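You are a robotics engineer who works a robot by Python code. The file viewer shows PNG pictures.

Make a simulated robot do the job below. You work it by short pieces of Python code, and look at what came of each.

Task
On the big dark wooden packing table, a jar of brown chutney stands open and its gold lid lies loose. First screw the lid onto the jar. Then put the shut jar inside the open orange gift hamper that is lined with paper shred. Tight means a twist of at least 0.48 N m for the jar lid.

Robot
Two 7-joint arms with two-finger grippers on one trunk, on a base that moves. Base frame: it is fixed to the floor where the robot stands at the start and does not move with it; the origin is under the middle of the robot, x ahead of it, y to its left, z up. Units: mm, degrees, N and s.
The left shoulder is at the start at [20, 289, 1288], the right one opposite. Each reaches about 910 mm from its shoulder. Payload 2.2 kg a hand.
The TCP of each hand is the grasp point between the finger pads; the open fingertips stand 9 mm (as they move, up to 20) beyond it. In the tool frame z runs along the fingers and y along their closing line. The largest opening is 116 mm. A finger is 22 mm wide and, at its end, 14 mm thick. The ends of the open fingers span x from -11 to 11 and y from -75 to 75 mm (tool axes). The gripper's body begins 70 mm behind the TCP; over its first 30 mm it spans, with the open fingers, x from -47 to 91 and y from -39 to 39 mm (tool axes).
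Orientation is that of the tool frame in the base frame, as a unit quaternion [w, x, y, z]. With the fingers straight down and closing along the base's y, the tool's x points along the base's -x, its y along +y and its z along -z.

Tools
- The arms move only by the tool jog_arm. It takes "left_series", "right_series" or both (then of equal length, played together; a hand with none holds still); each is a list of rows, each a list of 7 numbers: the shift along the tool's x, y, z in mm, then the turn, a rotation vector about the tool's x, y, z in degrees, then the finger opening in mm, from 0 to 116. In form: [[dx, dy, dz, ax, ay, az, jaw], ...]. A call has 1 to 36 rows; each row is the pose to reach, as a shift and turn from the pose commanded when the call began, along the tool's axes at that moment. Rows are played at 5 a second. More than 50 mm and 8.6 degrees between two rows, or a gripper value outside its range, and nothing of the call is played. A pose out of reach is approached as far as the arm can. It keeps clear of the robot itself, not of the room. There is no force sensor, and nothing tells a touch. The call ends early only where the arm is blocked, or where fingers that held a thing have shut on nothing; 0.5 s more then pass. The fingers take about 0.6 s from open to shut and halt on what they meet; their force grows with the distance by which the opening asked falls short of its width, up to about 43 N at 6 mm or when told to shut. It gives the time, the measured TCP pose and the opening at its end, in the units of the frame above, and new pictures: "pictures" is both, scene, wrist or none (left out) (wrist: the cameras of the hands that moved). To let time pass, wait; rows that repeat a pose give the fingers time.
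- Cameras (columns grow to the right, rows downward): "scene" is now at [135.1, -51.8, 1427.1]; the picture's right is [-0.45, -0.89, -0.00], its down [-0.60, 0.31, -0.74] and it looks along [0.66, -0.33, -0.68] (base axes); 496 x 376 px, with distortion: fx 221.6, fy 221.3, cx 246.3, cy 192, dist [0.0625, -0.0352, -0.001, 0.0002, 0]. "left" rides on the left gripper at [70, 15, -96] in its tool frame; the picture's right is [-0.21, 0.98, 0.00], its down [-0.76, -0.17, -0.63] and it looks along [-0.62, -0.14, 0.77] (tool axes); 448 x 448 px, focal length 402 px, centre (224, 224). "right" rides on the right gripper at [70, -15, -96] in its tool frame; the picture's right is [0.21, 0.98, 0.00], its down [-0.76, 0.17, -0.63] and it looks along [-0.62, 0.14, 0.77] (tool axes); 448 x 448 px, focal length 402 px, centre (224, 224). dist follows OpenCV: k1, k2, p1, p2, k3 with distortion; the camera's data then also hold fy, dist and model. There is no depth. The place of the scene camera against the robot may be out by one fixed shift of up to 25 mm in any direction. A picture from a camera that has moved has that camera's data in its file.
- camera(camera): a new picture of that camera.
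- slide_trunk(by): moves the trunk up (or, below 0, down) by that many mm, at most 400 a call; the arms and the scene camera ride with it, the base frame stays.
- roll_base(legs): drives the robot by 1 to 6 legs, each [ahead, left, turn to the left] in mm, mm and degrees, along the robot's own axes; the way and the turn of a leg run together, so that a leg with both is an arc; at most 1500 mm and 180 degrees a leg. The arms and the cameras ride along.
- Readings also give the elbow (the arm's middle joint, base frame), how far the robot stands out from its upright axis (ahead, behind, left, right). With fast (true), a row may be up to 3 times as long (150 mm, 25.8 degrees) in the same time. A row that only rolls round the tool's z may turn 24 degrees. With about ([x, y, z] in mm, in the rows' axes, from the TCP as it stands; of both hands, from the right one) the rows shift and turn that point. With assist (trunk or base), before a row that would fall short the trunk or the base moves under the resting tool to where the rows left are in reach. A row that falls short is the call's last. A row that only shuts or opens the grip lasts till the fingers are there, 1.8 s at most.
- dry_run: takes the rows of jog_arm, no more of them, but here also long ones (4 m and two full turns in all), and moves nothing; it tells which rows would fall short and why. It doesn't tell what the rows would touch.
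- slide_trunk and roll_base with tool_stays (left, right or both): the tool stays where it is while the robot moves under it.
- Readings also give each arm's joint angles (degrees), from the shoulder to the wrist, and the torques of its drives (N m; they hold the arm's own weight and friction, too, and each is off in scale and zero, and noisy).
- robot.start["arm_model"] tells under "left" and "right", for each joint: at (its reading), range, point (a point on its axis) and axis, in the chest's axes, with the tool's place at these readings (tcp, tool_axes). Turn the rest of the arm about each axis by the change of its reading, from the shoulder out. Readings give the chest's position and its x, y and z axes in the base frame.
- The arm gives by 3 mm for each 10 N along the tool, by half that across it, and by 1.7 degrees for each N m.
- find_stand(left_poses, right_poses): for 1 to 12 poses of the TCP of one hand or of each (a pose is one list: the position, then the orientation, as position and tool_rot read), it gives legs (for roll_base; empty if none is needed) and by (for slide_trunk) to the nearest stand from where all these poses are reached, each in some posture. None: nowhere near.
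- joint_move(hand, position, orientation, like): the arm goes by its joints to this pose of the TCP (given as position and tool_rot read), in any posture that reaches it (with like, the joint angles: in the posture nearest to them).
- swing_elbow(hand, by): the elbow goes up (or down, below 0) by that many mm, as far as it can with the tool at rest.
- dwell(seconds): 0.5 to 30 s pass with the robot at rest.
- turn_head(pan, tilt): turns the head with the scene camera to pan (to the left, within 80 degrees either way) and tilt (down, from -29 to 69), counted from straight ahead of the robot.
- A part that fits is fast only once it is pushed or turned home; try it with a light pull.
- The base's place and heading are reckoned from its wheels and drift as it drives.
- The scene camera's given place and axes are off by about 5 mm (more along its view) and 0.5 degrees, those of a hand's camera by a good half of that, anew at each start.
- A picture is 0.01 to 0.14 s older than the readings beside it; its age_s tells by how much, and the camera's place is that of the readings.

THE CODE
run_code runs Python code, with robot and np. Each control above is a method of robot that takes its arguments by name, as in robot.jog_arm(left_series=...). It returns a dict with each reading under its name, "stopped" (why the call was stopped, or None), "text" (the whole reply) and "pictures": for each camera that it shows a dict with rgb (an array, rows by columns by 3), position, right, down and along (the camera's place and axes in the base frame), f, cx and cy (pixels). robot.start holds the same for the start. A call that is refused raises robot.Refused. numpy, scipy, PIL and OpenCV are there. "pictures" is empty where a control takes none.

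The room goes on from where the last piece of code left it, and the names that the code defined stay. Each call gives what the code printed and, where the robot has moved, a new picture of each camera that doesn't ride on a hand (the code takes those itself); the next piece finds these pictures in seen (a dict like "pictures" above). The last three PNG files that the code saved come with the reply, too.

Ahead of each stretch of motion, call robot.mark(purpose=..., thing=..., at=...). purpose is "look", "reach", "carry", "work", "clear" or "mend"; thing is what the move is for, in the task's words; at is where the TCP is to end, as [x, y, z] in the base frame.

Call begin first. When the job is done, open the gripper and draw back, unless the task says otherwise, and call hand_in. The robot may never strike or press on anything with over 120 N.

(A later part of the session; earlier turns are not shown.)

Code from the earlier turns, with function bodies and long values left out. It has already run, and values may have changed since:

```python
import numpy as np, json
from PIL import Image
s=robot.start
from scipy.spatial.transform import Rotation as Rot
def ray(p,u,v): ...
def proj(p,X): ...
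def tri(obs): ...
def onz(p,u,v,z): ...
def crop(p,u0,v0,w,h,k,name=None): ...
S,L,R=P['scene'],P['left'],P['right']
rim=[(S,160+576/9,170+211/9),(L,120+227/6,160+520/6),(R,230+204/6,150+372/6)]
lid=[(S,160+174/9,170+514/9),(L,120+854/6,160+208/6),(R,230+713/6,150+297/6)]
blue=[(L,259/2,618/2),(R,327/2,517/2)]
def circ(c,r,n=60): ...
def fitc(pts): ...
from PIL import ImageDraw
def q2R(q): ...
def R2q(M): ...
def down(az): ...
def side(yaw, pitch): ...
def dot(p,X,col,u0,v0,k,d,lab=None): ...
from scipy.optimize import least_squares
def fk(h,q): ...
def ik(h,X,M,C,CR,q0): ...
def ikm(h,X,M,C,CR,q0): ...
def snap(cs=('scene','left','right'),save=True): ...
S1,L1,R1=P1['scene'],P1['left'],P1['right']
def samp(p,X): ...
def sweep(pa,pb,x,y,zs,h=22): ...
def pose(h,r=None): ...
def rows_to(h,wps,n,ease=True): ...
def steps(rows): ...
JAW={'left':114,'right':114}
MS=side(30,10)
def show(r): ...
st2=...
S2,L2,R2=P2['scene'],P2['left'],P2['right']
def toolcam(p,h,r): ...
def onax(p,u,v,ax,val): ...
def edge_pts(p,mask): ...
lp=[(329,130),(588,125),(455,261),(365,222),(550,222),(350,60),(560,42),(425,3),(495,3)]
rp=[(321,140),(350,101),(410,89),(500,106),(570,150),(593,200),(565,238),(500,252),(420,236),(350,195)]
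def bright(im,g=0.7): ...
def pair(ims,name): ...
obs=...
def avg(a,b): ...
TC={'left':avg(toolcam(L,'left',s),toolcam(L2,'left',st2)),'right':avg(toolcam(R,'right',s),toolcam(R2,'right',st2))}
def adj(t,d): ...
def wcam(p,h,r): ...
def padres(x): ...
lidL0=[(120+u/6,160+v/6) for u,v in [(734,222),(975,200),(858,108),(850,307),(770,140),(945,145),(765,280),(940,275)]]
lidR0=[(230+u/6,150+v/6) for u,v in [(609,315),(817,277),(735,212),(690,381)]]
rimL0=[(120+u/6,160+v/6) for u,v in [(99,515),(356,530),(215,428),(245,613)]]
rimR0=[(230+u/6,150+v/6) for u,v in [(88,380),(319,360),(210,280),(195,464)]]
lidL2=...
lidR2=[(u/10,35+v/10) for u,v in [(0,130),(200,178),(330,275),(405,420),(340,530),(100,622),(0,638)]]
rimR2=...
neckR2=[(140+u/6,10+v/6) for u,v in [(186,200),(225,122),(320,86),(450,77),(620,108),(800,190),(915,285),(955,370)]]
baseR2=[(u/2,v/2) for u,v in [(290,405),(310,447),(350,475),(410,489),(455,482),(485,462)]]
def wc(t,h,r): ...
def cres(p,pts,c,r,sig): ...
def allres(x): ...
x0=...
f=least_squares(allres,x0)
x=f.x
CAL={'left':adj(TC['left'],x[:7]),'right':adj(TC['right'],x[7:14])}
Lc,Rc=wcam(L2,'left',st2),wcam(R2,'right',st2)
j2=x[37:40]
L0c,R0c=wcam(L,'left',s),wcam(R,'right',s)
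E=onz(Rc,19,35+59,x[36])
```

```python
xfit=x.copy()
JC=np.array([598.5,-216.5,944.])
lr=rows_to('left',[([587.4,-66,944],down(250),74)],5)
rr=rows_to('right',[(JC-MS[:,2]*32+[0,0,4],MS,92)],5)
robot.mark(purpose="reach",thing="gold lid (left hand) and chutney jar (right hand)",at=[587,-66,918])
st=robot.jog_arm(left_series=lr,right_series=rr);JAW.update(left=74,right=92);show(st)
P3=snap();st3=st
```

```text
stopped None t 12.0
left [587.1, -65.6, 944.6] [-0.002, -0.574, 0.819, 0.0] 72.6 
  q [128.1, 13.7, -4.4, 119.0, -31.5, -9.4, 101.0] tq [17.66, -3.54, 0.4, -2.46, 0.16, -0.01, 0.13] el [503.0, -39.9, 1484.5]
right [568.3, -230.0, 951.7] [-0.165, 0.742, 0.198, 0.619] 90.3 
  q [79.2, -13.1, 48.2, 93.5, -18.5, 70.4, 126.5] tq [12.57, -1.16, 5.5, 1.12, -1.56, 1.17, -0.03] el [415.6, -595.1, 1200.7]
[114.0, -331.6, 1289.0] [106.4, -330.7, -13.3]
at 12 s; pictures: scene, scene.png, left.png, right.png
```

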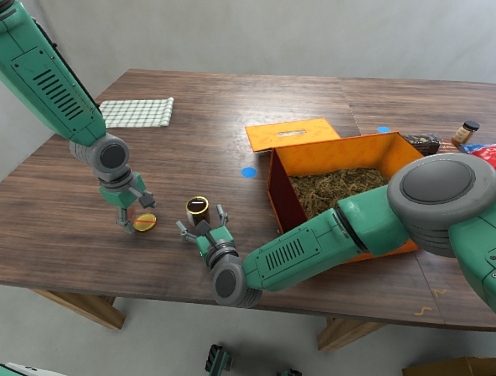

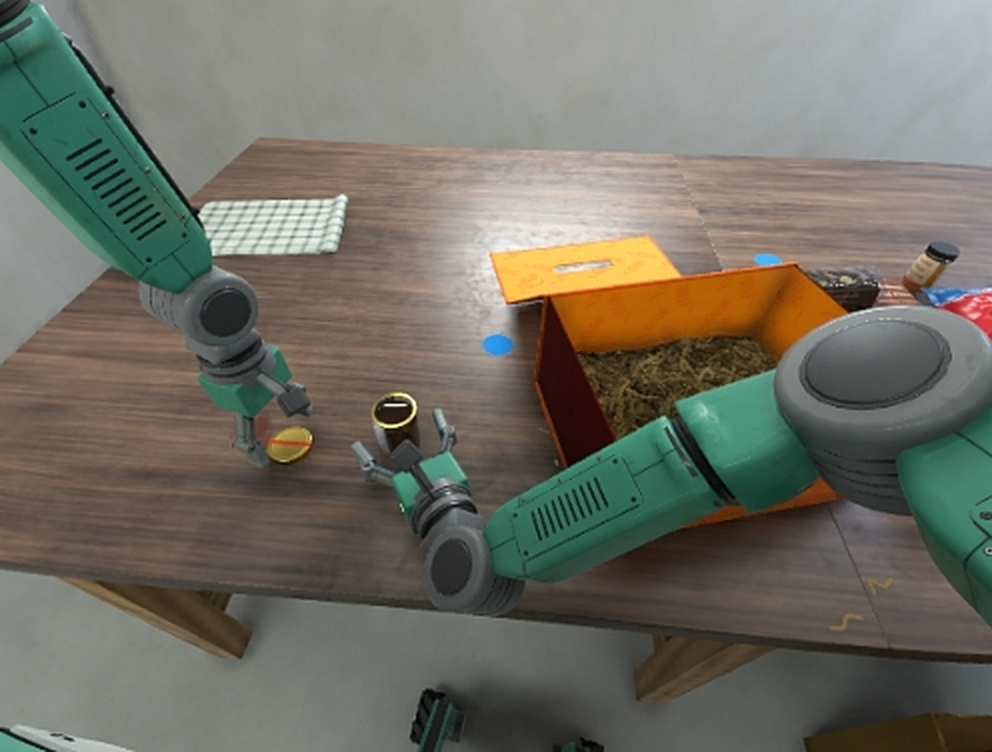

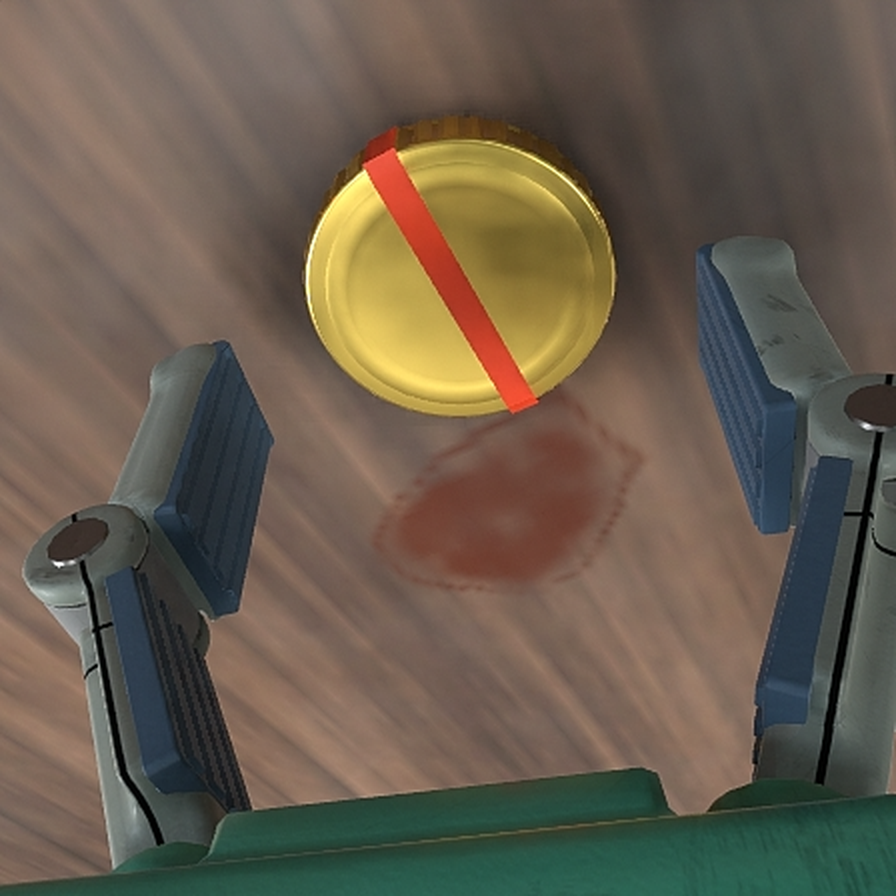

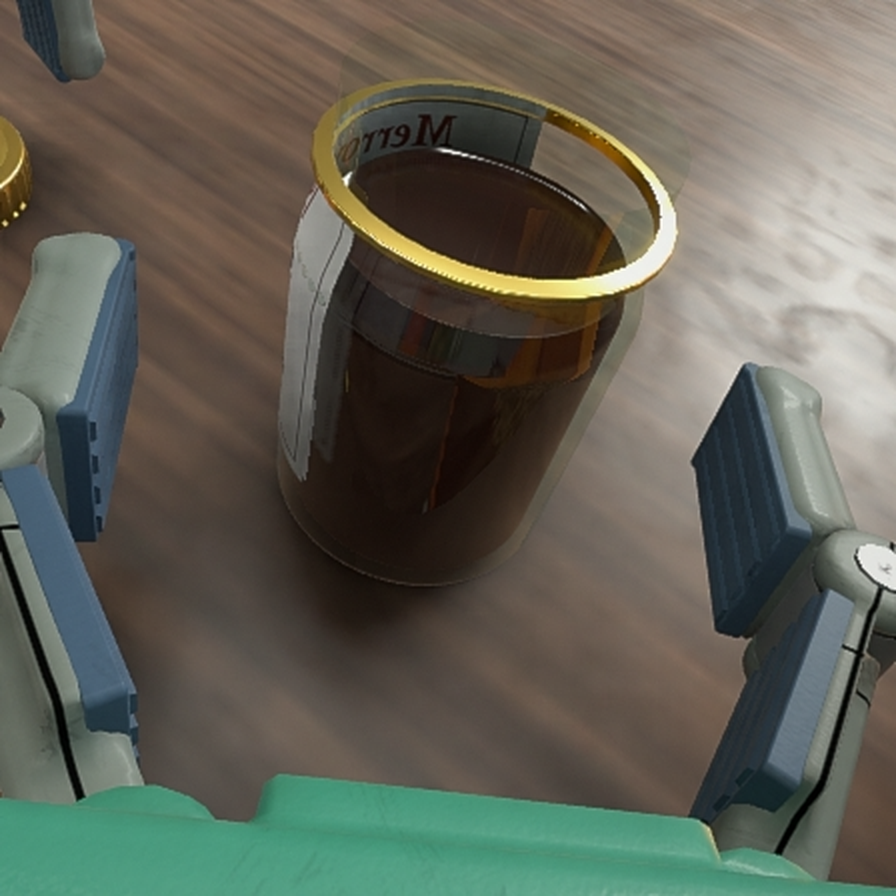

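```python
L3,R3=wcam(P3['left'],'left',st3),wcam(P3['right'],'right',st3)
h2=lambda a:[(u/2,v/2) for u,v in a]
lidL3=h2([(304,280),(616,275),(460,416),(465,139),(345,372),(570,375),(345,187),(575,181)])
rimR3=h2([(312,155),(345,99),(425,78),(540,103),(630,156),(677,230),(640,287),(560,299),(450,281),(355,228)])
neckR3=None
baseR3=h2([(277,470),(300,530),(355,571),(425,587),(480,577),(520,550)])
for z in (902,905,908,911,914):print(z,fitc([onz(Lc,u,v,z) for u,v in lidL2]),fitc([onz(L3,u,v,z) for u,v in lidL3]))
for z in (968,971,974,977):print(z,fitc([onz(Rc,u,v,z) for u,v in rimR2]),fitc([onz(R3,u,v,z) for u,v in rimR3]))
for z in (892,895,898,901):print(z,fitc([onz(Rc,u,v,z) for u,v in baseR2]),fitc([onz(R3,u,v,z) for u,v in baseR3]))
print('stripe',tri([(Lc,150+272/6,40/6),(Rc,19,35+59),(L3,379/2,157/2)]),tri([(Lc,513/2,251/2),(L3,525/2,408/2)]))
c=onz(L3,255,250,898);print('table by stain',sweep(Lc,L3,c[0],c[1],np.arange(880,915),h=25))
E=onz(L3,379/2,157/2,908);print([(dz,(2*proj(L3,E-[0,0,dz])).round(1)) for dz in (10,12,14)],'obs 383,134')
X,M=pose('left');print('left tip in right cam',(2*proj(R3,np.array([X+M@np.array([a,38,17.3]) for a in(10.5,-10.5)]))).round(),'obs ~ (62,80),(20,35)')
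print('tips',[onax(CAL['left'],u/2,v/2,0,y) for u,v,y in [(227,343,10.56),(273,439,-10.56),(698,248,10.56),(699,362,-10.56)]])
for p,q in[(L3,P3['left']),(R3,P3['right']),(Lc,L2),(Rc,R2)]:print((p['position']-q['position']).round(1))
crop(R3,0,0,70,120,8,'a.png')
```

```text
902 (array([588.3, -64.6]), 29.3) (array([589.1, -63.6]), 29.7)
905 (array([587.8, -65.5]), 28.8) (array([588.3, -65. ]), 29.1)
908 (array([587.3, -66.4]), 28.4) (array([587.5, -66.4]), 28.5)
911 (array([586.8, -67.3]), 27.9) (array([586.7, -67.8]), 27.8)
914 (array([586.2, -68.1]), 27.4) (array([585.8, -69.2]), 27.2)
968 (array([ 607.8, -212.6]), 30.8) (array([ 606.9, -213. ]), 31.4)
971 (array([ 602.8, -214.8]), 29.8) (array([ 602. , -214.9]), 30.1)
974 (array([ 597.8, -217.1]), 28.8) (array([ 597. , -216.8]), 28.8)
977 (array([ 592.8, -219.3]), 27.7) (array([ 592. , -218.7]), 27.4)
892 (array([ 604. , -214.1]), 30.9) (array([ 603.1, -214.7]), 31.5)
895 (array([ 601.3, -215.3]), 30.3) (array([ 600.8, -215.6]), 30.8)
898 (array([ 598.7, -216.5]), 29.8) (array([ 598.5, -216.5]), 30.2)
901 (array([ 596. , -217.7]), 29.2) (array([ 596.1, -217.4]), 29.5)
stripe (array([585. , -95.6, 909.1]), [0.2, 0.0, 0.2]) (array([589. , -39.5, 911.7]), [0.0, 0.0])
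table by stain (901, 0.94)
[(10, array([[382.5, 136.9]])), (12, array([[383.2, 133.2]])), (14, array([[383.9, 129.5]]))] obs 383,134
left tip in right cam [[-335.  118.]
 [-356.   66.]] obs ~ (62,80),(20,35)
tips [array([ 10.6, -38.2,  17. ]), array([-10.6, -38.1,  17.3]), array([10.6, 38.2, 17.4]), array([-10.6,  37.9,  17.4])]
[ 1.5 -2.4  1.5]
[-0.5  0.2  0.5]
[ 0.9 -4.1  1.5]
[ 0.7 -0.7 -0.5]
at 12 s; pictures: a.png
```

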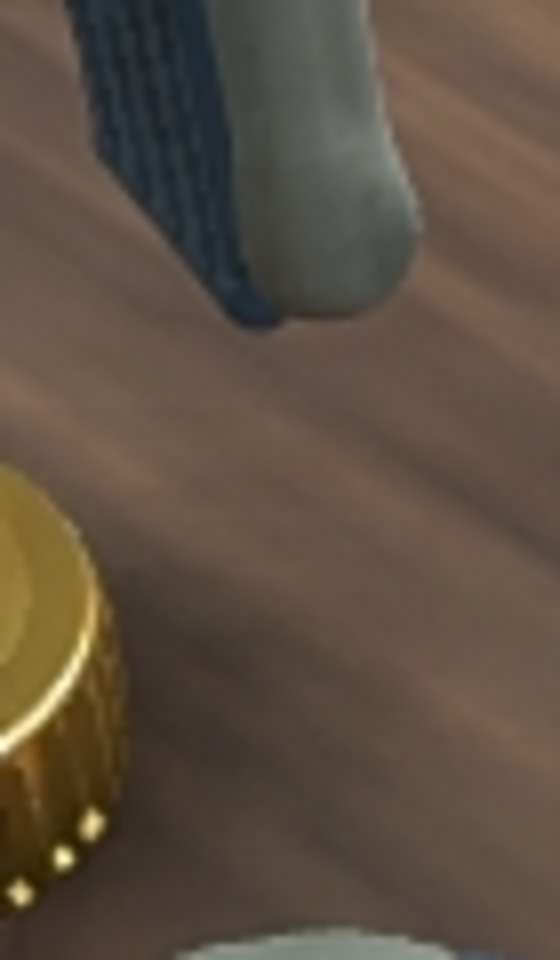

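```python
X,M=pose('left');print('left tip in right cam',(2*proj(R3,np.array([X+M@np.array([a,-38,17.3]) for a in(10.5,-10.5)]))).round(),'obs ~ (60,82),(23,38)')
lr=rows_to('left',[([587.1,-67.1,919],down(250),70)],4)
rr=rows_to('right',[([597.5,-216.7,944],MS,78)],4)
robot.mark(purpose="reach",thing="gold lid (left hand) and chutney jar (right hand)",at=[587,-67,919])
st=robot.jog_arm(left_series=lr,right_series=rr);JAW.update(left=70,right=78);show(st)
P4=snap();st4=st
def overlay(p,items,name,k=2):
    im=Image.fromarray(p['rgb']);im=im.resize((im.width*k,im.height*k),Image.LANCZOS);d=ImageDraw.Draw(im)
    for X,col in items:
        for u,v in proj(p,X)*k:d.ellipse([u-1,v-1,u+1,v+1],fill=col)
    im.save(name)
L4,R4=wcam(P4['left'],'left',st4),wcam(P4['right'],'right',st4)
X,M=pose('left')
overlay(L4,[(circ([X[0],X[1],909],28.3),'red')],'left.png')
overlay(R4,[(circ([597.5,-216.7,974],28.8),'red'),(circ([597.5,-216.7,985],26),'cyan')],'right.png')
```

```text
left tip in right cam [[58. 75.]
 [26. 34.]] obs ~ (60,82),(23,38)
stopped None t 13.3
left [588.5, -66.6, 919.5] [-0.002, -0.574, 0.819, 0.0] 69.5 
  q [124.2, 13.1, -4.2, 117.1, -31.1, -7.2, 101.1] tq [18.01, -2.33, 0.05, -2.15, 0.12, -0.08, 0.04] el [515.1, -44.9, 1459.5]
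right [598.9, -217.3, 945.0] [-0.167, 0.739, 0.197, 0.622] 76.2 
  q [76.0, -13.3, 51.0, 85.9, -20.6, 64.3, 125.1] tq [13.94, -0.56, 5.99, 0.85, -1.55, 0.94, -0.05] el [410.1, -591.8, 1185.6]
[115.1, -331.2, 1287.1] [106.4, -330.6, -13.3]
at 13 s; pictures: scene, scene.png, left.png, right.png
```

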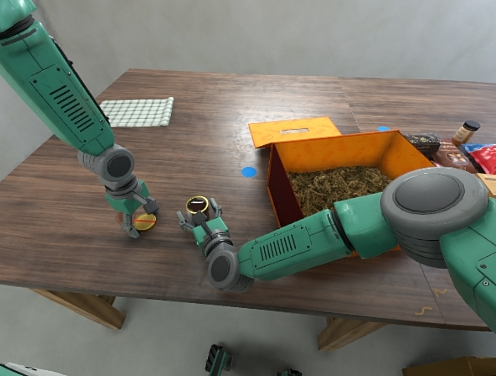

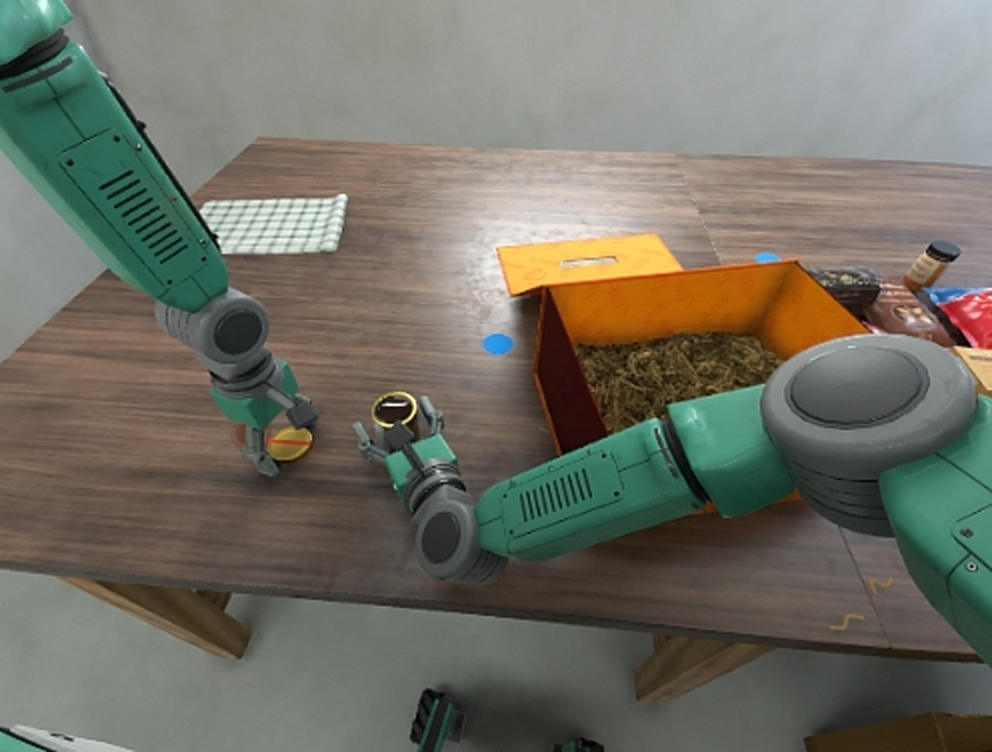

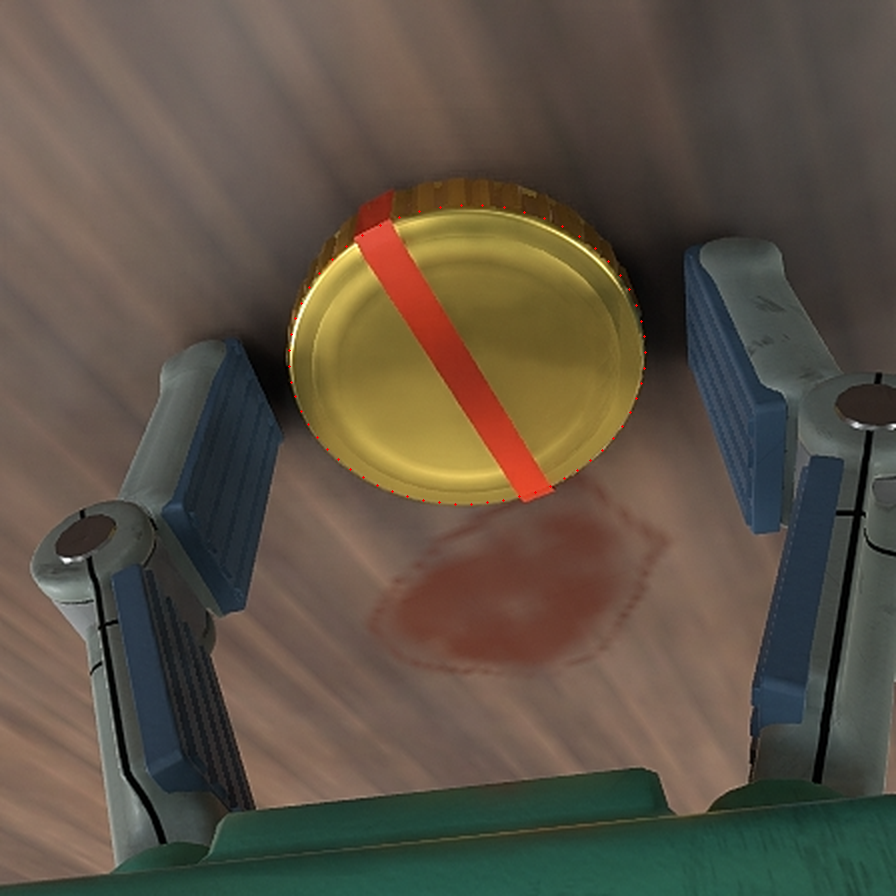

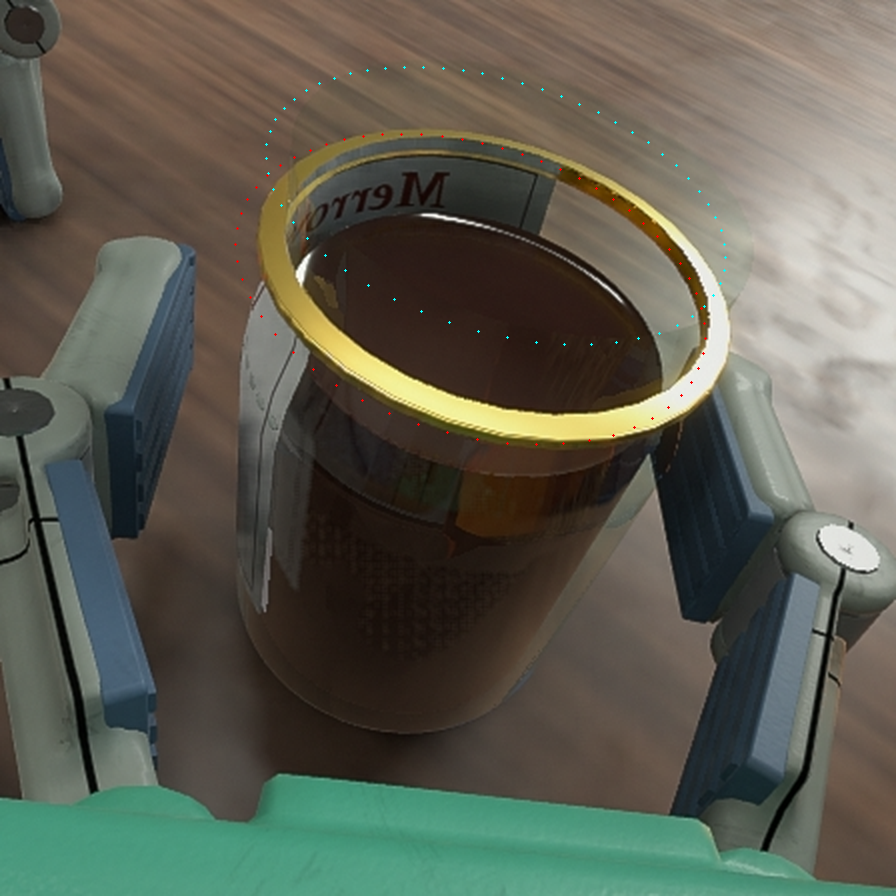

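```python
pair([crop(P3['scene'],235,105,130,165,4),crop(P4['scene'],235,105,130,165,4)],'a.png')
pair([crop(P3['scene'],330,105,130,165,4),crop(P4['scene'],330,105,130,165,4)],'b.png')
C=np.array(st['chest position']);CR=np.array(st['chest axes']).T
q=np.array(st['right_joint angles']);pts=(CR@fk('right',q)[2].T).T+C;print(pts.round())
st1=dict(left_position=[409.3,-471.9,1283.5],left_tool_rot=[0,.116,.993,.001],right_position=[342,-748.3,1358],right_tool_rot=[-.002,.115,.993,.002])
L1c,R1c=wcam(L1,'left',st1),wcam(R1,'right',st1)
print('fr',tri([(L1c,321/2,750/2),(R1c,434/2,651/2)]),'blue2',tri([(L1c,354/2,757/2),(R1c,313/2,675/2)]))
NL=onz(L1c,523/2,168/2,1064);FL=onz(L1c,790/2,539/2,1064);NR=onz(R1c,326/2,378/2,1064);print(NL,FL,NR,onz(L1c,499/2,51/2,898))
edge=np.r_[np.linspace(NL,NR,40),np.linspace(NL,NL-[0,0,166],20),np.linspace(NL,FL,30)]
def segd(a,b,Pn):
    t=np.clip((Pn-a)@(b-a)/((b-a)@(b-a)),0,1);return np.linalg.norm(a+t[:,None]*(b-a)-Pn,axis=1).min()
ax=pts[5]-pts[1];ax/=np.linalg.norm(ax)
for a in range(-60,70,10):
    pp=Rot.from_rotvec(ax*np.radians(a)).apply(pts-pts[1])+pts[1]
    print(a,pp[3].round(),round(segd(pp[4],pp[5],edge)),round(segd(pp[3],pp[4],edge)))
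```

```text
[[  83. -541. 1289.]
 [  66. -612. 1290.]
 [ 172. -612. 1264.]
 [ 415. -585. 1185.]
 [ 438. -500. 1116.]
 [ 421. -316.  982.]
 [ 468. -289.  973.]]
fr (array([ 789.5, -761.6, 1066.4]), [0.2, 0.2]) blue2 (array([1063.1, -909.8,  894.7]), [0.6, 0.6])
[ 460.3252743  -466.24629391 1064.        ] [ 720.04640504 -411.66972399 1064.        ] [ 533.14902354 -819.26881715 1064.        ] [ 456.380108   -465.33309367  898.        ]
-60 [ 370. -410. 1302.] 136 179
-50 [ 389. -441. 1294.] 122 158
-40 [ 404. -473. 1280.] 105 137
-30 [ 414. -504. 1262.] 87 115
-20 [ 419. -534. 1240.] 68 95
-10 [ 420. -561. 1214.] 50 77
0 [ 415. -585. 1185.] 35 60
10 [ 405. -605. 1155.] 32 49
20 [ 391. -620. 1124.] 40 52
30 [ 373. -631. 1093.] 50 69
40 [ 351. -636. 1063.] 60 93
50 [ 326. -635. 1035.] 71 114
60 [ 300. -629. 1009.] 84 128
at 13 s; pictures: a.png, b.png
```

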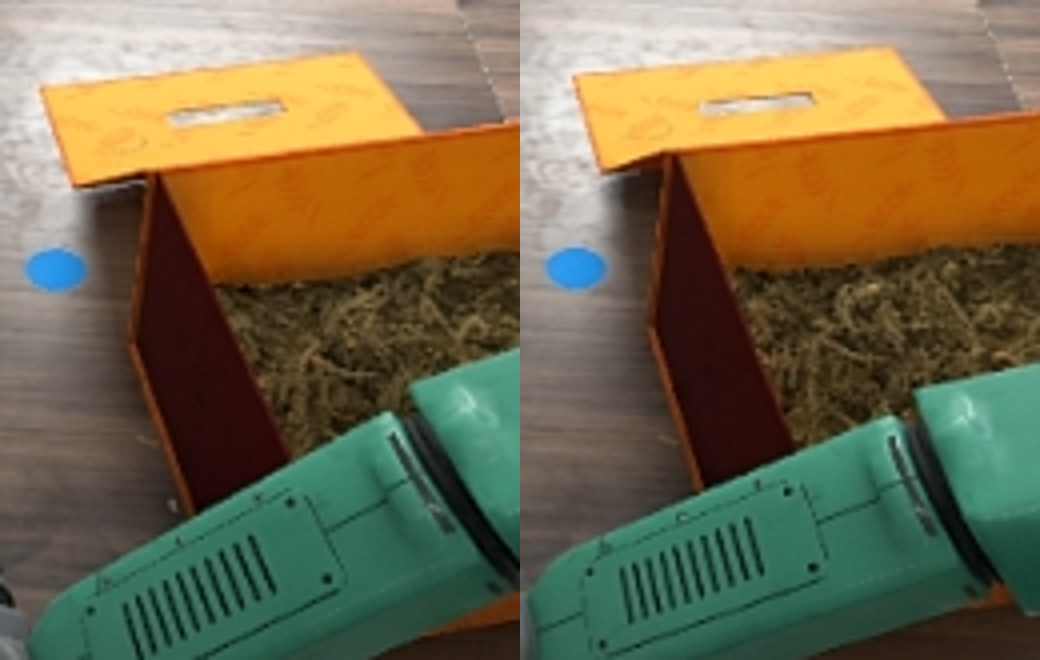

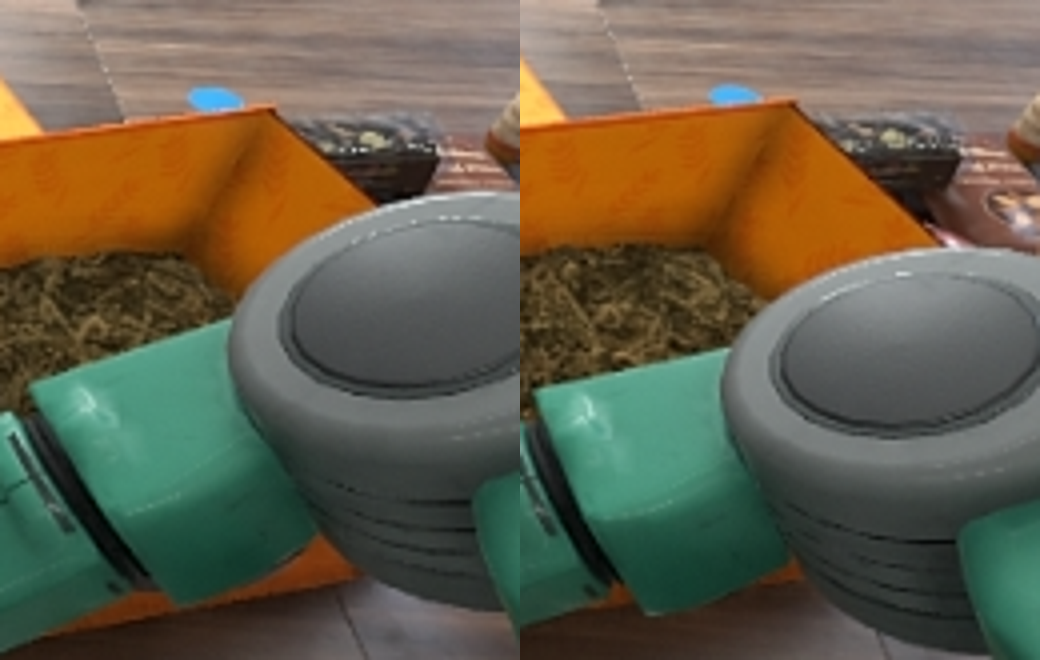

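```python
robot.mark(purpose="mend",thing="right forearm clear of the orange gift hamper",at=[598,-217,944])
st=robot.swing_elbow(hand="right",by=35);show(st)
P5=snap();st5=st
L5,R5=wcam(P5['left'],'left',st5),wcam(P5['right'],'right',st5)
X,M=pose('left');XR,MR=pose('right')
overlay(L5,[(circ([X[0],X[1],909],28.3),'red')],'left.png')
overlay(R5,[(circ([XR[0],XR[1],974],28.8),'red'),(circ([XR[0],XR[1],985],26),'cyan'),(circ([XR[0],XR[1],898],30),'cyan')],'right.png')
```

```text
stopped None t 14.2
left [589.0, -66.6, 919.8] [-0.002, -0.574, 0.819, 0.0] 69.5 
  q [124.3, 13.0, -4.3, 117.2, -31.1, -7.1, 101.2] tq [17.28, -2.52, 0.62, -2.49, 0.16, -0.07, 0.09] el [514.5, -47.2, 1462.9]
right [598.2, -216.8, 945.0] [-0.167, 0.739, 0.197, 0.622] 76.2 
  q [82.1, -18.6, 43.5, 86.0, -15.9, 67.1, 134.2] tq [12.94, -0.68, 5.74, 0.03, -1.2, 1.24, -0.11] el [417.1, -561.9, 1218.4]
[114.2, -332.3, 1286.1] [106.5, -330.6, -13.3]
at 14 s; pictures: scene, scene.png, left.png, right.png
```

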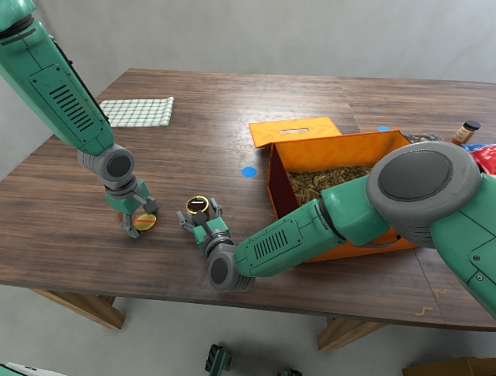

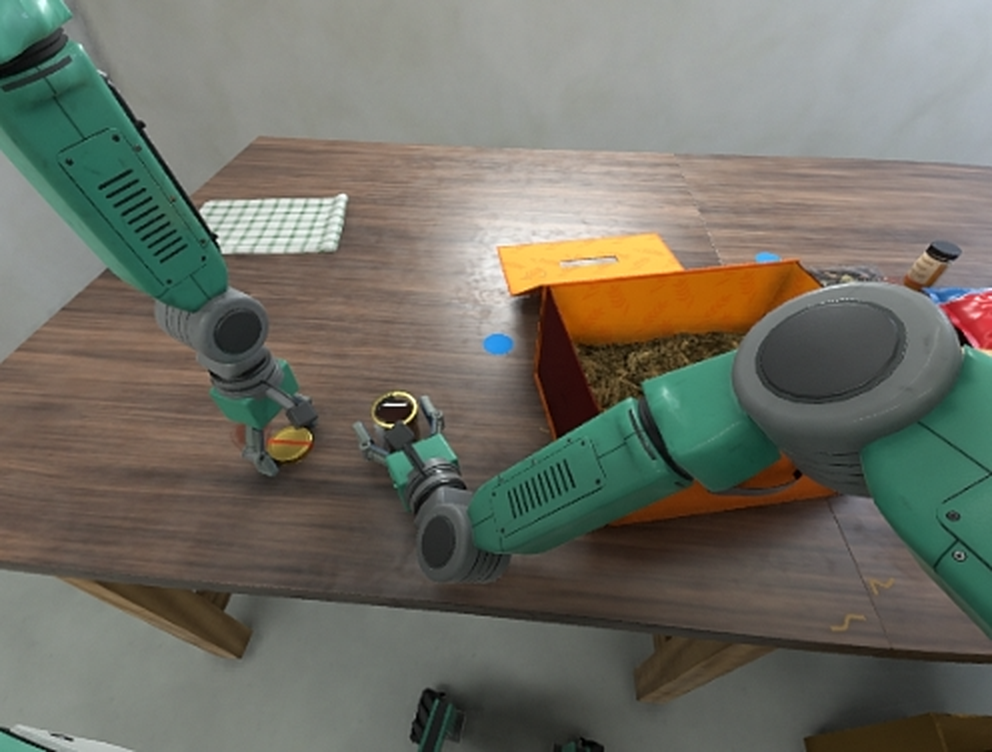

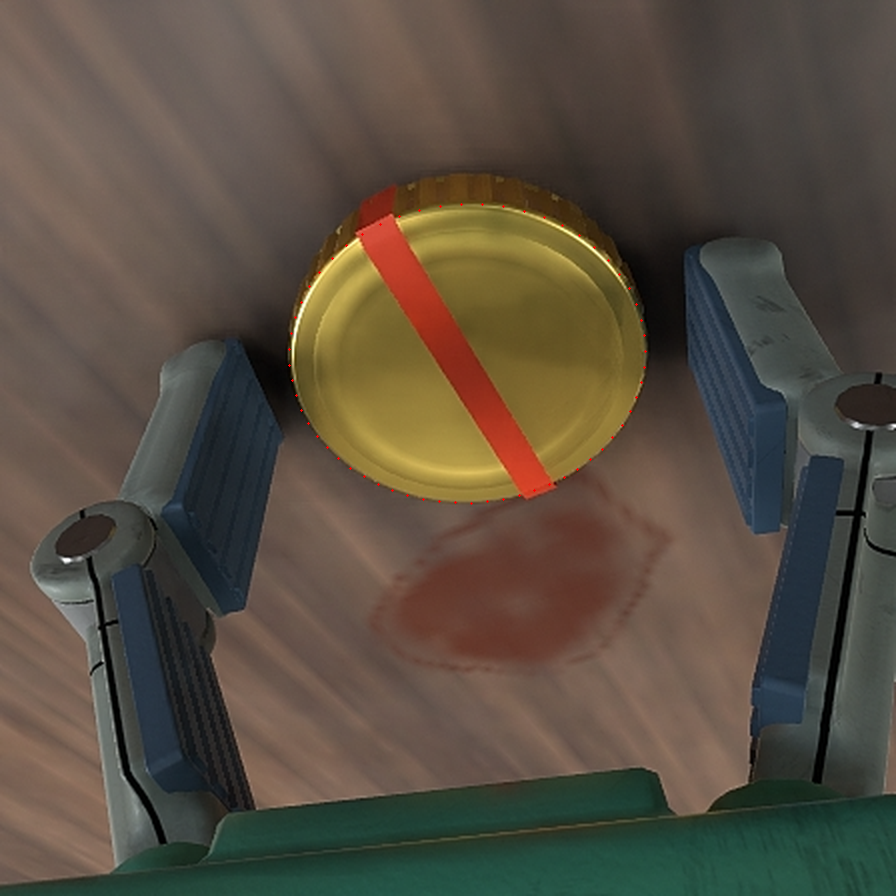

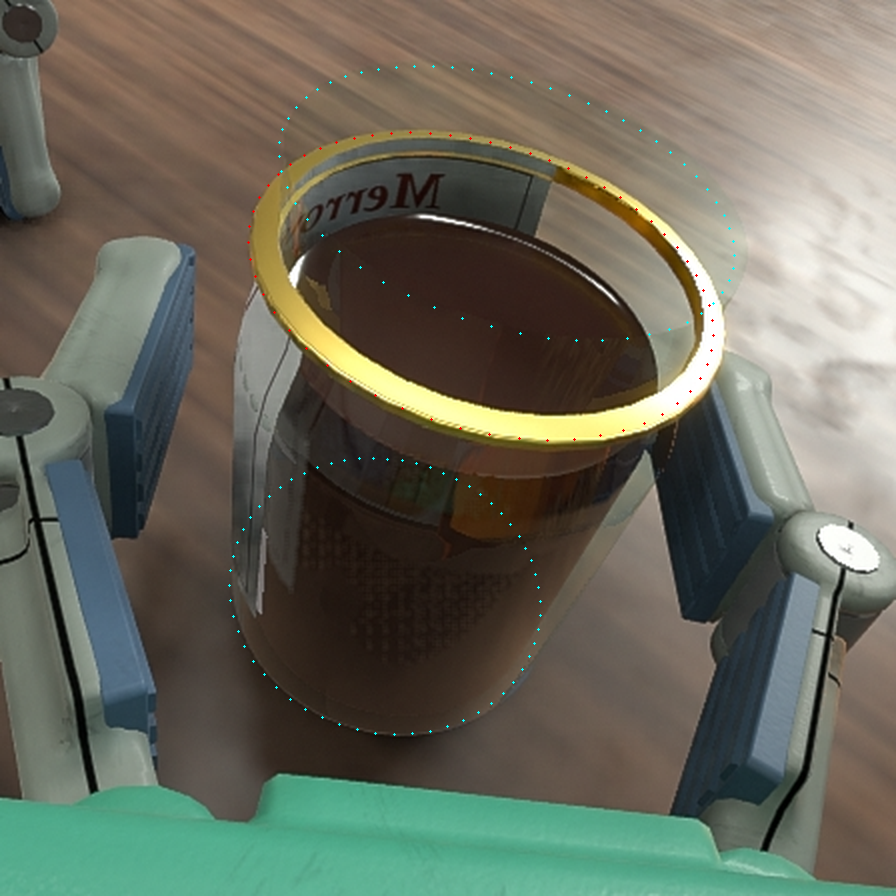

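```python
robot.mark(purpose="reach",thing="gold lid (left hand) and chutney jar (right hand)",at=[588,-67,919])
st=robot.jog_arm(left_series=[[0,0,0,0,0,0,44]],right_series=[[0,0,0,0,0,0,46]]);JAW.update(left=44,right=46);show(st)
P6=snap(('left','right'));st6=st
L6,R6=wcam(P6['left'],'left',st),wcam(P6['right'],'right',st)
X,M=pose('left');XR,MR=pose('right')
overlay(L6,[(circ([X[0],X[1],909],28.3),'red')],'left.png')
overlay(R6,[(circ([XR[0],XR[1],974],28.8),'red'),(circ([XR[0],XR[1],985],26),'cyan'),(circ([XR[0],XR[1],898],30),'cyan')],'right.png')
```

```text
stopped None t 15.2
left [587.6, -67.7, 920.4] [-0.001, -0.574, 0.818, 0.004] 53.7 
  q [124.2, 12.3, -4.4, 117.3, -30.9, -7.1, 101.4] tq [17.69, -2.33, 0.41, -2.82, 0.14, -0.09, 0.01] el [517.0, -51.8, 1463.3]
right [598.4, -217.2, 945.3] [-0.168, 0.739, 0.198, 0.621] 54.1 
  q [82.2, -18.6, 43.6, 86.1, -15.8, 66.9, 134.1] tq [12.74, -0.84, 5.17, -0.37, -1.22, 1.33, 0.01] el [417.9, -563.0, 1223.0]
[114.0, -332.4, 1286.2] [106.4, -330.7, -13.3]
at 15 s; pictures: scene, left.png, right.png
```

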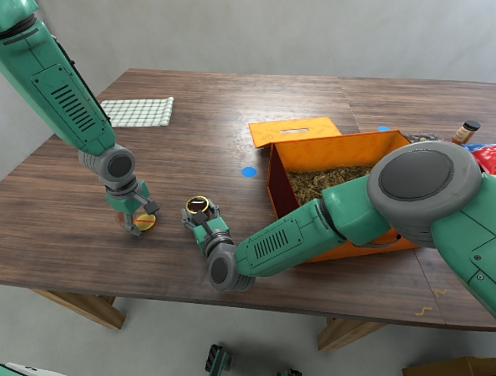

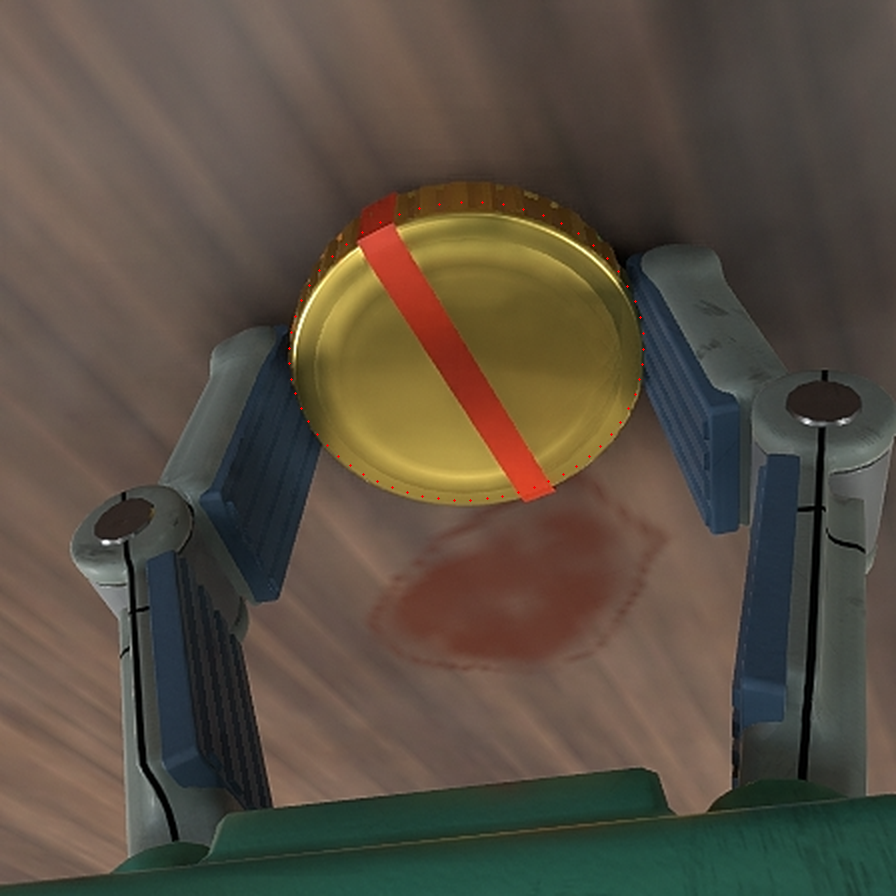

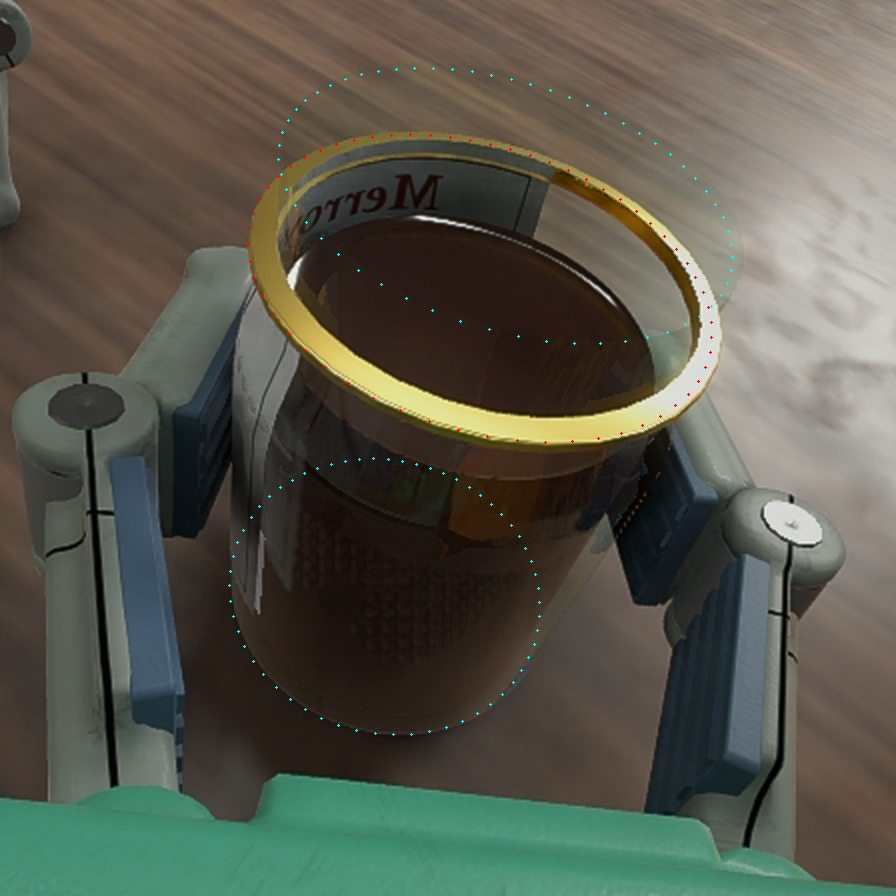

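```python
def rel(h,X,M,j):
    X0,M0=pose(h);return [float(v) for v in np.r_[M0.T@(np.array(X)-X0),np.degrees(Rot.from_matrix(M0.T@M).as_rotvec()),j]]
for az0 in (270,290,310):
    rows=rows_to('left',[([588,-72,985],down(255),44),([593,-140,1032],down((250+az0)/2+5),44),([598.5,-217.5,1022],down(az0),44)],11)
    rows2=rows+[rel('left',[598.5,-217.5,1000],down(az0-a),44) for a in range(0,401,20)]
    print(az0,steps(rows),robot.dry_run(left_series=rows2)['text'])
    q=np.array(st['left_joint angles']);X0,M0=pose('left')
    for row in rows:
        q,e,el=ik('left',X0+M0@row[:3],M0@Rot.from_rotvec(np.radians(row[3:6])).as_matrix(),C,CR,q)
    print(q.round(),el.round())
```

```text
270 (np.float64(28.9), np.float64(3.0)) left hand would fall short: row 22, 23, 24, 25 (row 22: the arm would meet the robot's body; short by 0.0 mm and 66.0 degrees; another posture of the arm reaches the last pose; with assist the robot looks for a place from which the rows are in reach)
[136.  -3.   9. 113. -12. -23. 123.] [ 461. -136. 1527.]
290 (np.float64(26.1), np.float64(5.0)) left hand would fall short: row 23, 24, 25, 26 (row 23: the arm would meet the robot's body; short by 0.0 mm and 65.0 degrees; another posture of the arm reaches the last pose; with assist the robot looks for a place from which the rows are in reach)
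[136.  -6.   7. 113.  -3. -23. 135.] [ 454. -152. 1527.]
310 (np.float64(34.1), np.float64(7.2)) left hand would fall short: row 24, 25, 26, 27 (row 24: the arm would meet the robot's body; short by 0.0 mm and 65.0 degrees; another posture of the arm reaches the last pose; with assist the robot looks for a place from which the rows are in reach)
[137.  -9.   5. 113.   7. -23. 147.] [ 447. -168. 1527.]
at 15 s; pictures: scene
```

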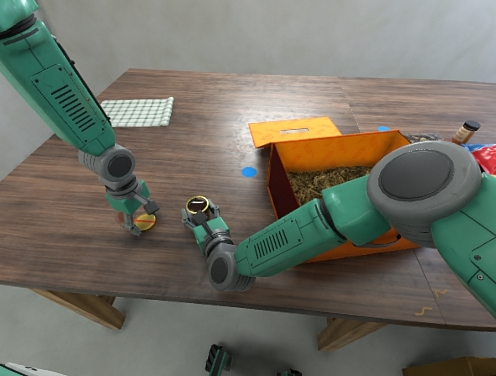

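```python
for az0 in (270,290,310):
    rows=rows_to('left',[([588,-72,985],down(255),44),([593,-140,1032],down((250+az0)/2+5),44),([598.5,-217.5,1022],down(az0),44)],11)
    b=rel('left',[598.5,-217.5,1000],down(az0),44)
    rows2=rows+[b[:3]+[0,0,b[5]+a,44] for a in range(0,481,20)]
    print(az0,b,robot.dry_run(left_series=rows2)['text'])
```

```text
Traceback (most recent call last):
  File "code24", line 6, in <module>
    print(az0,b,robot.dry_run(left_series=rows2)['text'])
                ~~~~~~~~~~~~~^^^^^^^^^^^^^^^^^^^
Refused: 400.1156737006643 is not a number from -400 to 400
at 15 s; pictures: none, as the robot has not moved
```

```python
for az0 in (270,290,310):
    rows=rows_to('left',[([588,-72,985],down(255),44),([593,-140,1032],down((250+az0)/2+5),44),([598.5,-217.5,1022],down(az0),44)],11)
    b=rel('left',[598.5,-217.5,1000],down(az0),44)
    rows2=rows+[b[:3]+[0,0,b[5]+a,44] for a in range(0,481,20) if b[5]+a<399]
    print(az0,np.round(b,1),robot.dry_run(left_series=rows2)['text'])
```

```text
270 [136.9 -60.6 -80.5   0.4   0.2 -19.9  44. ] left hand would fall short: row 30, 31, 32 (row 30: joint 7 at its end (1 is at the shoulder); short by 1.0 mm and 15.0 degrees; another posture of the arm reaches the last pose; with assist the robot looks for a place from which the rows are in reach)
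290 [136.9 -60.6 -80.5   0.4   0.3 -39.9  44. ] left hand would fall short: row 31, 32, 33 (row 31: joint 7 at its end (1 is at the shoulder); short by 0.0 mm and 15.0 degrees; another posture of the arm reaches the last pose; with assist the robot looks for a place from which the rows are in reach)
310 [136.9 -60.6 -80.5   0.3   0.4 -59.9  44. ] left hand would fall short: row 32, 33, 34 (row 32: joint 7 at its end (1 is at the shoulder); short by 2.0 mm and 15.0 degrees; another posture of the arm reaches the last pose; with assist the robot looks for a place from which the rows are in reach)
at 15 s; pictures: scene
```

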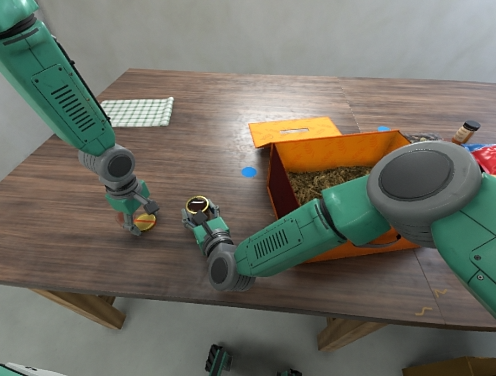

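```python
az0=315
rows=rows_to('left',[([588,-72,985],down(262),44),([593,-140,1030],down(290),44),([598.3,-217.3,1019],down(az0),44)],12)
print(steps(rows));t=robot.dry_run(left_series=rows)['text'];print(t)
if t.startswith('every'):
    robot.mark(purpose="carry",thing="gold lid",at=[598,-217,1003])
    st=robot.jog_arm(left_series=rows);show(st)
    P7=snap();st7=st
    L7,R7=wcam(P7['left'],'left',st),wcam(P7['right'],'right',st)
    X,M=pose('left');XR,MR=pose('right')
    overlay(L7,[(circ(X+M[:,2]*10.7,28.3),'red'),(circ([X[0],X[1],974],28.8),'cyan')],'left.png')
    overlay(R7,[(circ([XR[0],XR[1],974],28.8),'cyan'),(circ(X+M[:,2]*10.7,28.3),'red'),(circ(X+M[:,2]*22.3,28.5),'red')],'right.png')
```

```text
(np.float64(29.4), np.float64(6.4))
every row is in reach
stopped None t 18.1
left [597.5, -216.4, 1018.9] [0.004, 0.923, -0.385, 0.003] 53.7 
  q [136.9, -8.5, 4.2, 114.8, 9.6, -21.4, 148.1] tq [17.16, 3.15, -0.42, -4.47, 0.04, 0.02, 0.0] el [443.9, -173.1, 1529.9]
right [598.4, -217.1, 945.3] [-0.167, 0.74, 0.197, 0.621] 54.1 
  q [82.0, -18.7, 43.5, 85.7, -15.7, 66.8, 134.0] tq [12.68, -0.39, 5.2, -0.19, -1.5, 1.25, 0.02] el [416.4, -561.4, 1219.8]
[115.3, -332.8, 1288.4] [106.4, -330.6, -13.3]
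at 18 s; pictures: scene, scene.png, left.png, right.png
```

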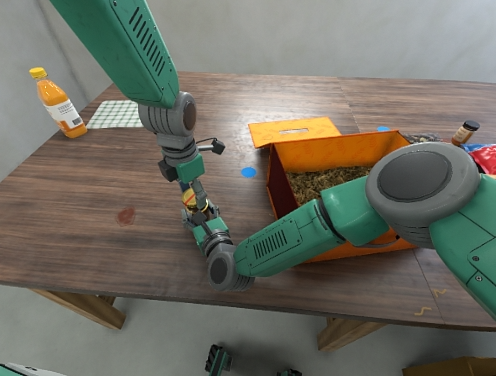

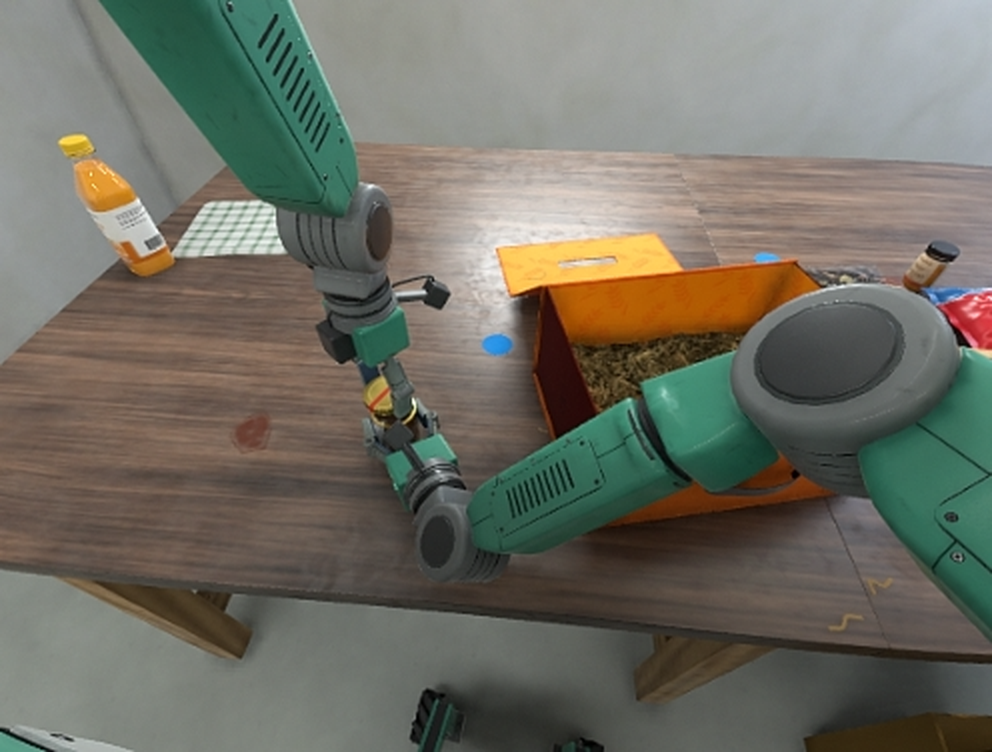

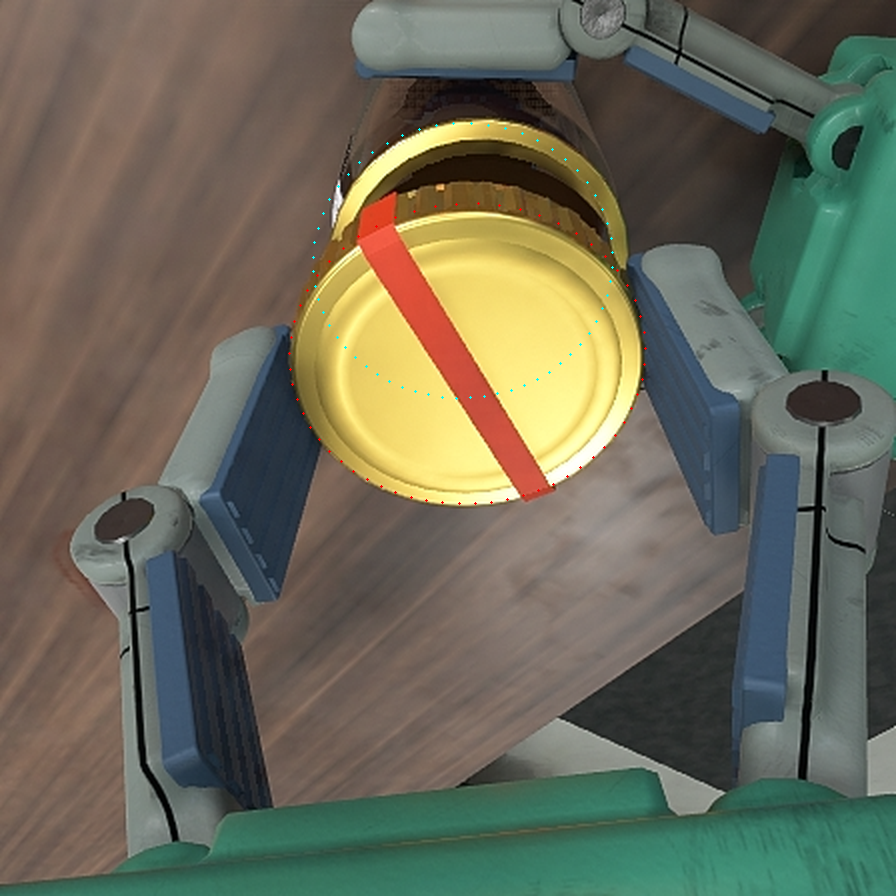

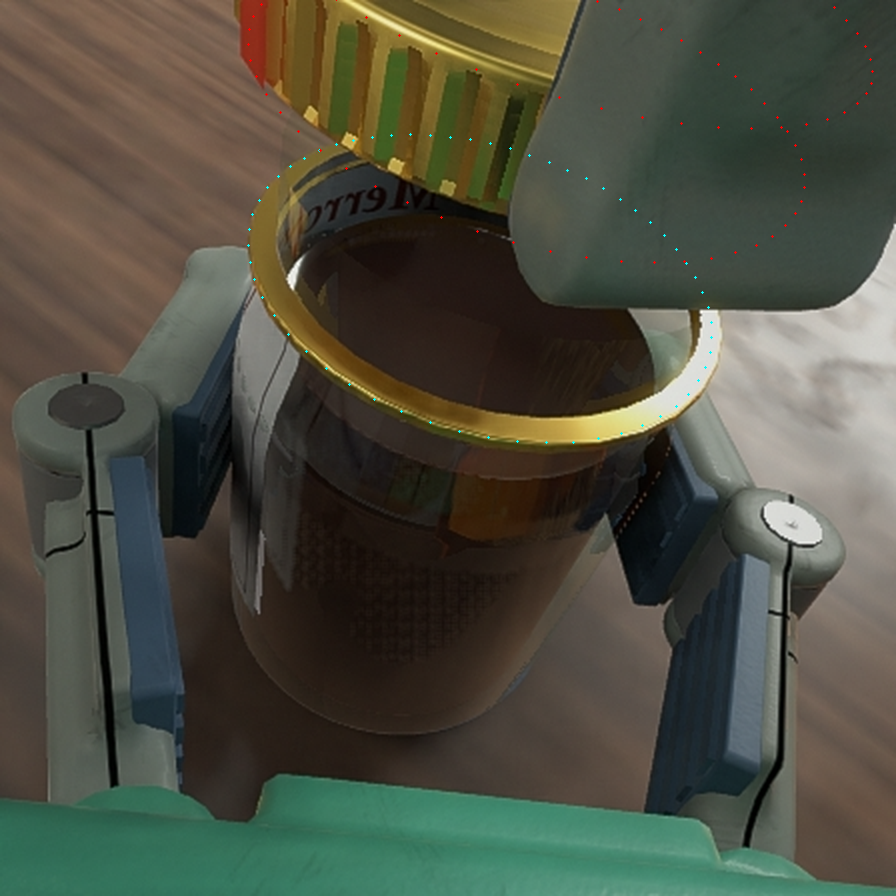

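```python
crop(L7,140,45,190,215,5,'a.png')
crop(R7,105,0,200,130,5,'b.png')
```

```text
at 18 s; pictures: a.png, b.png
```

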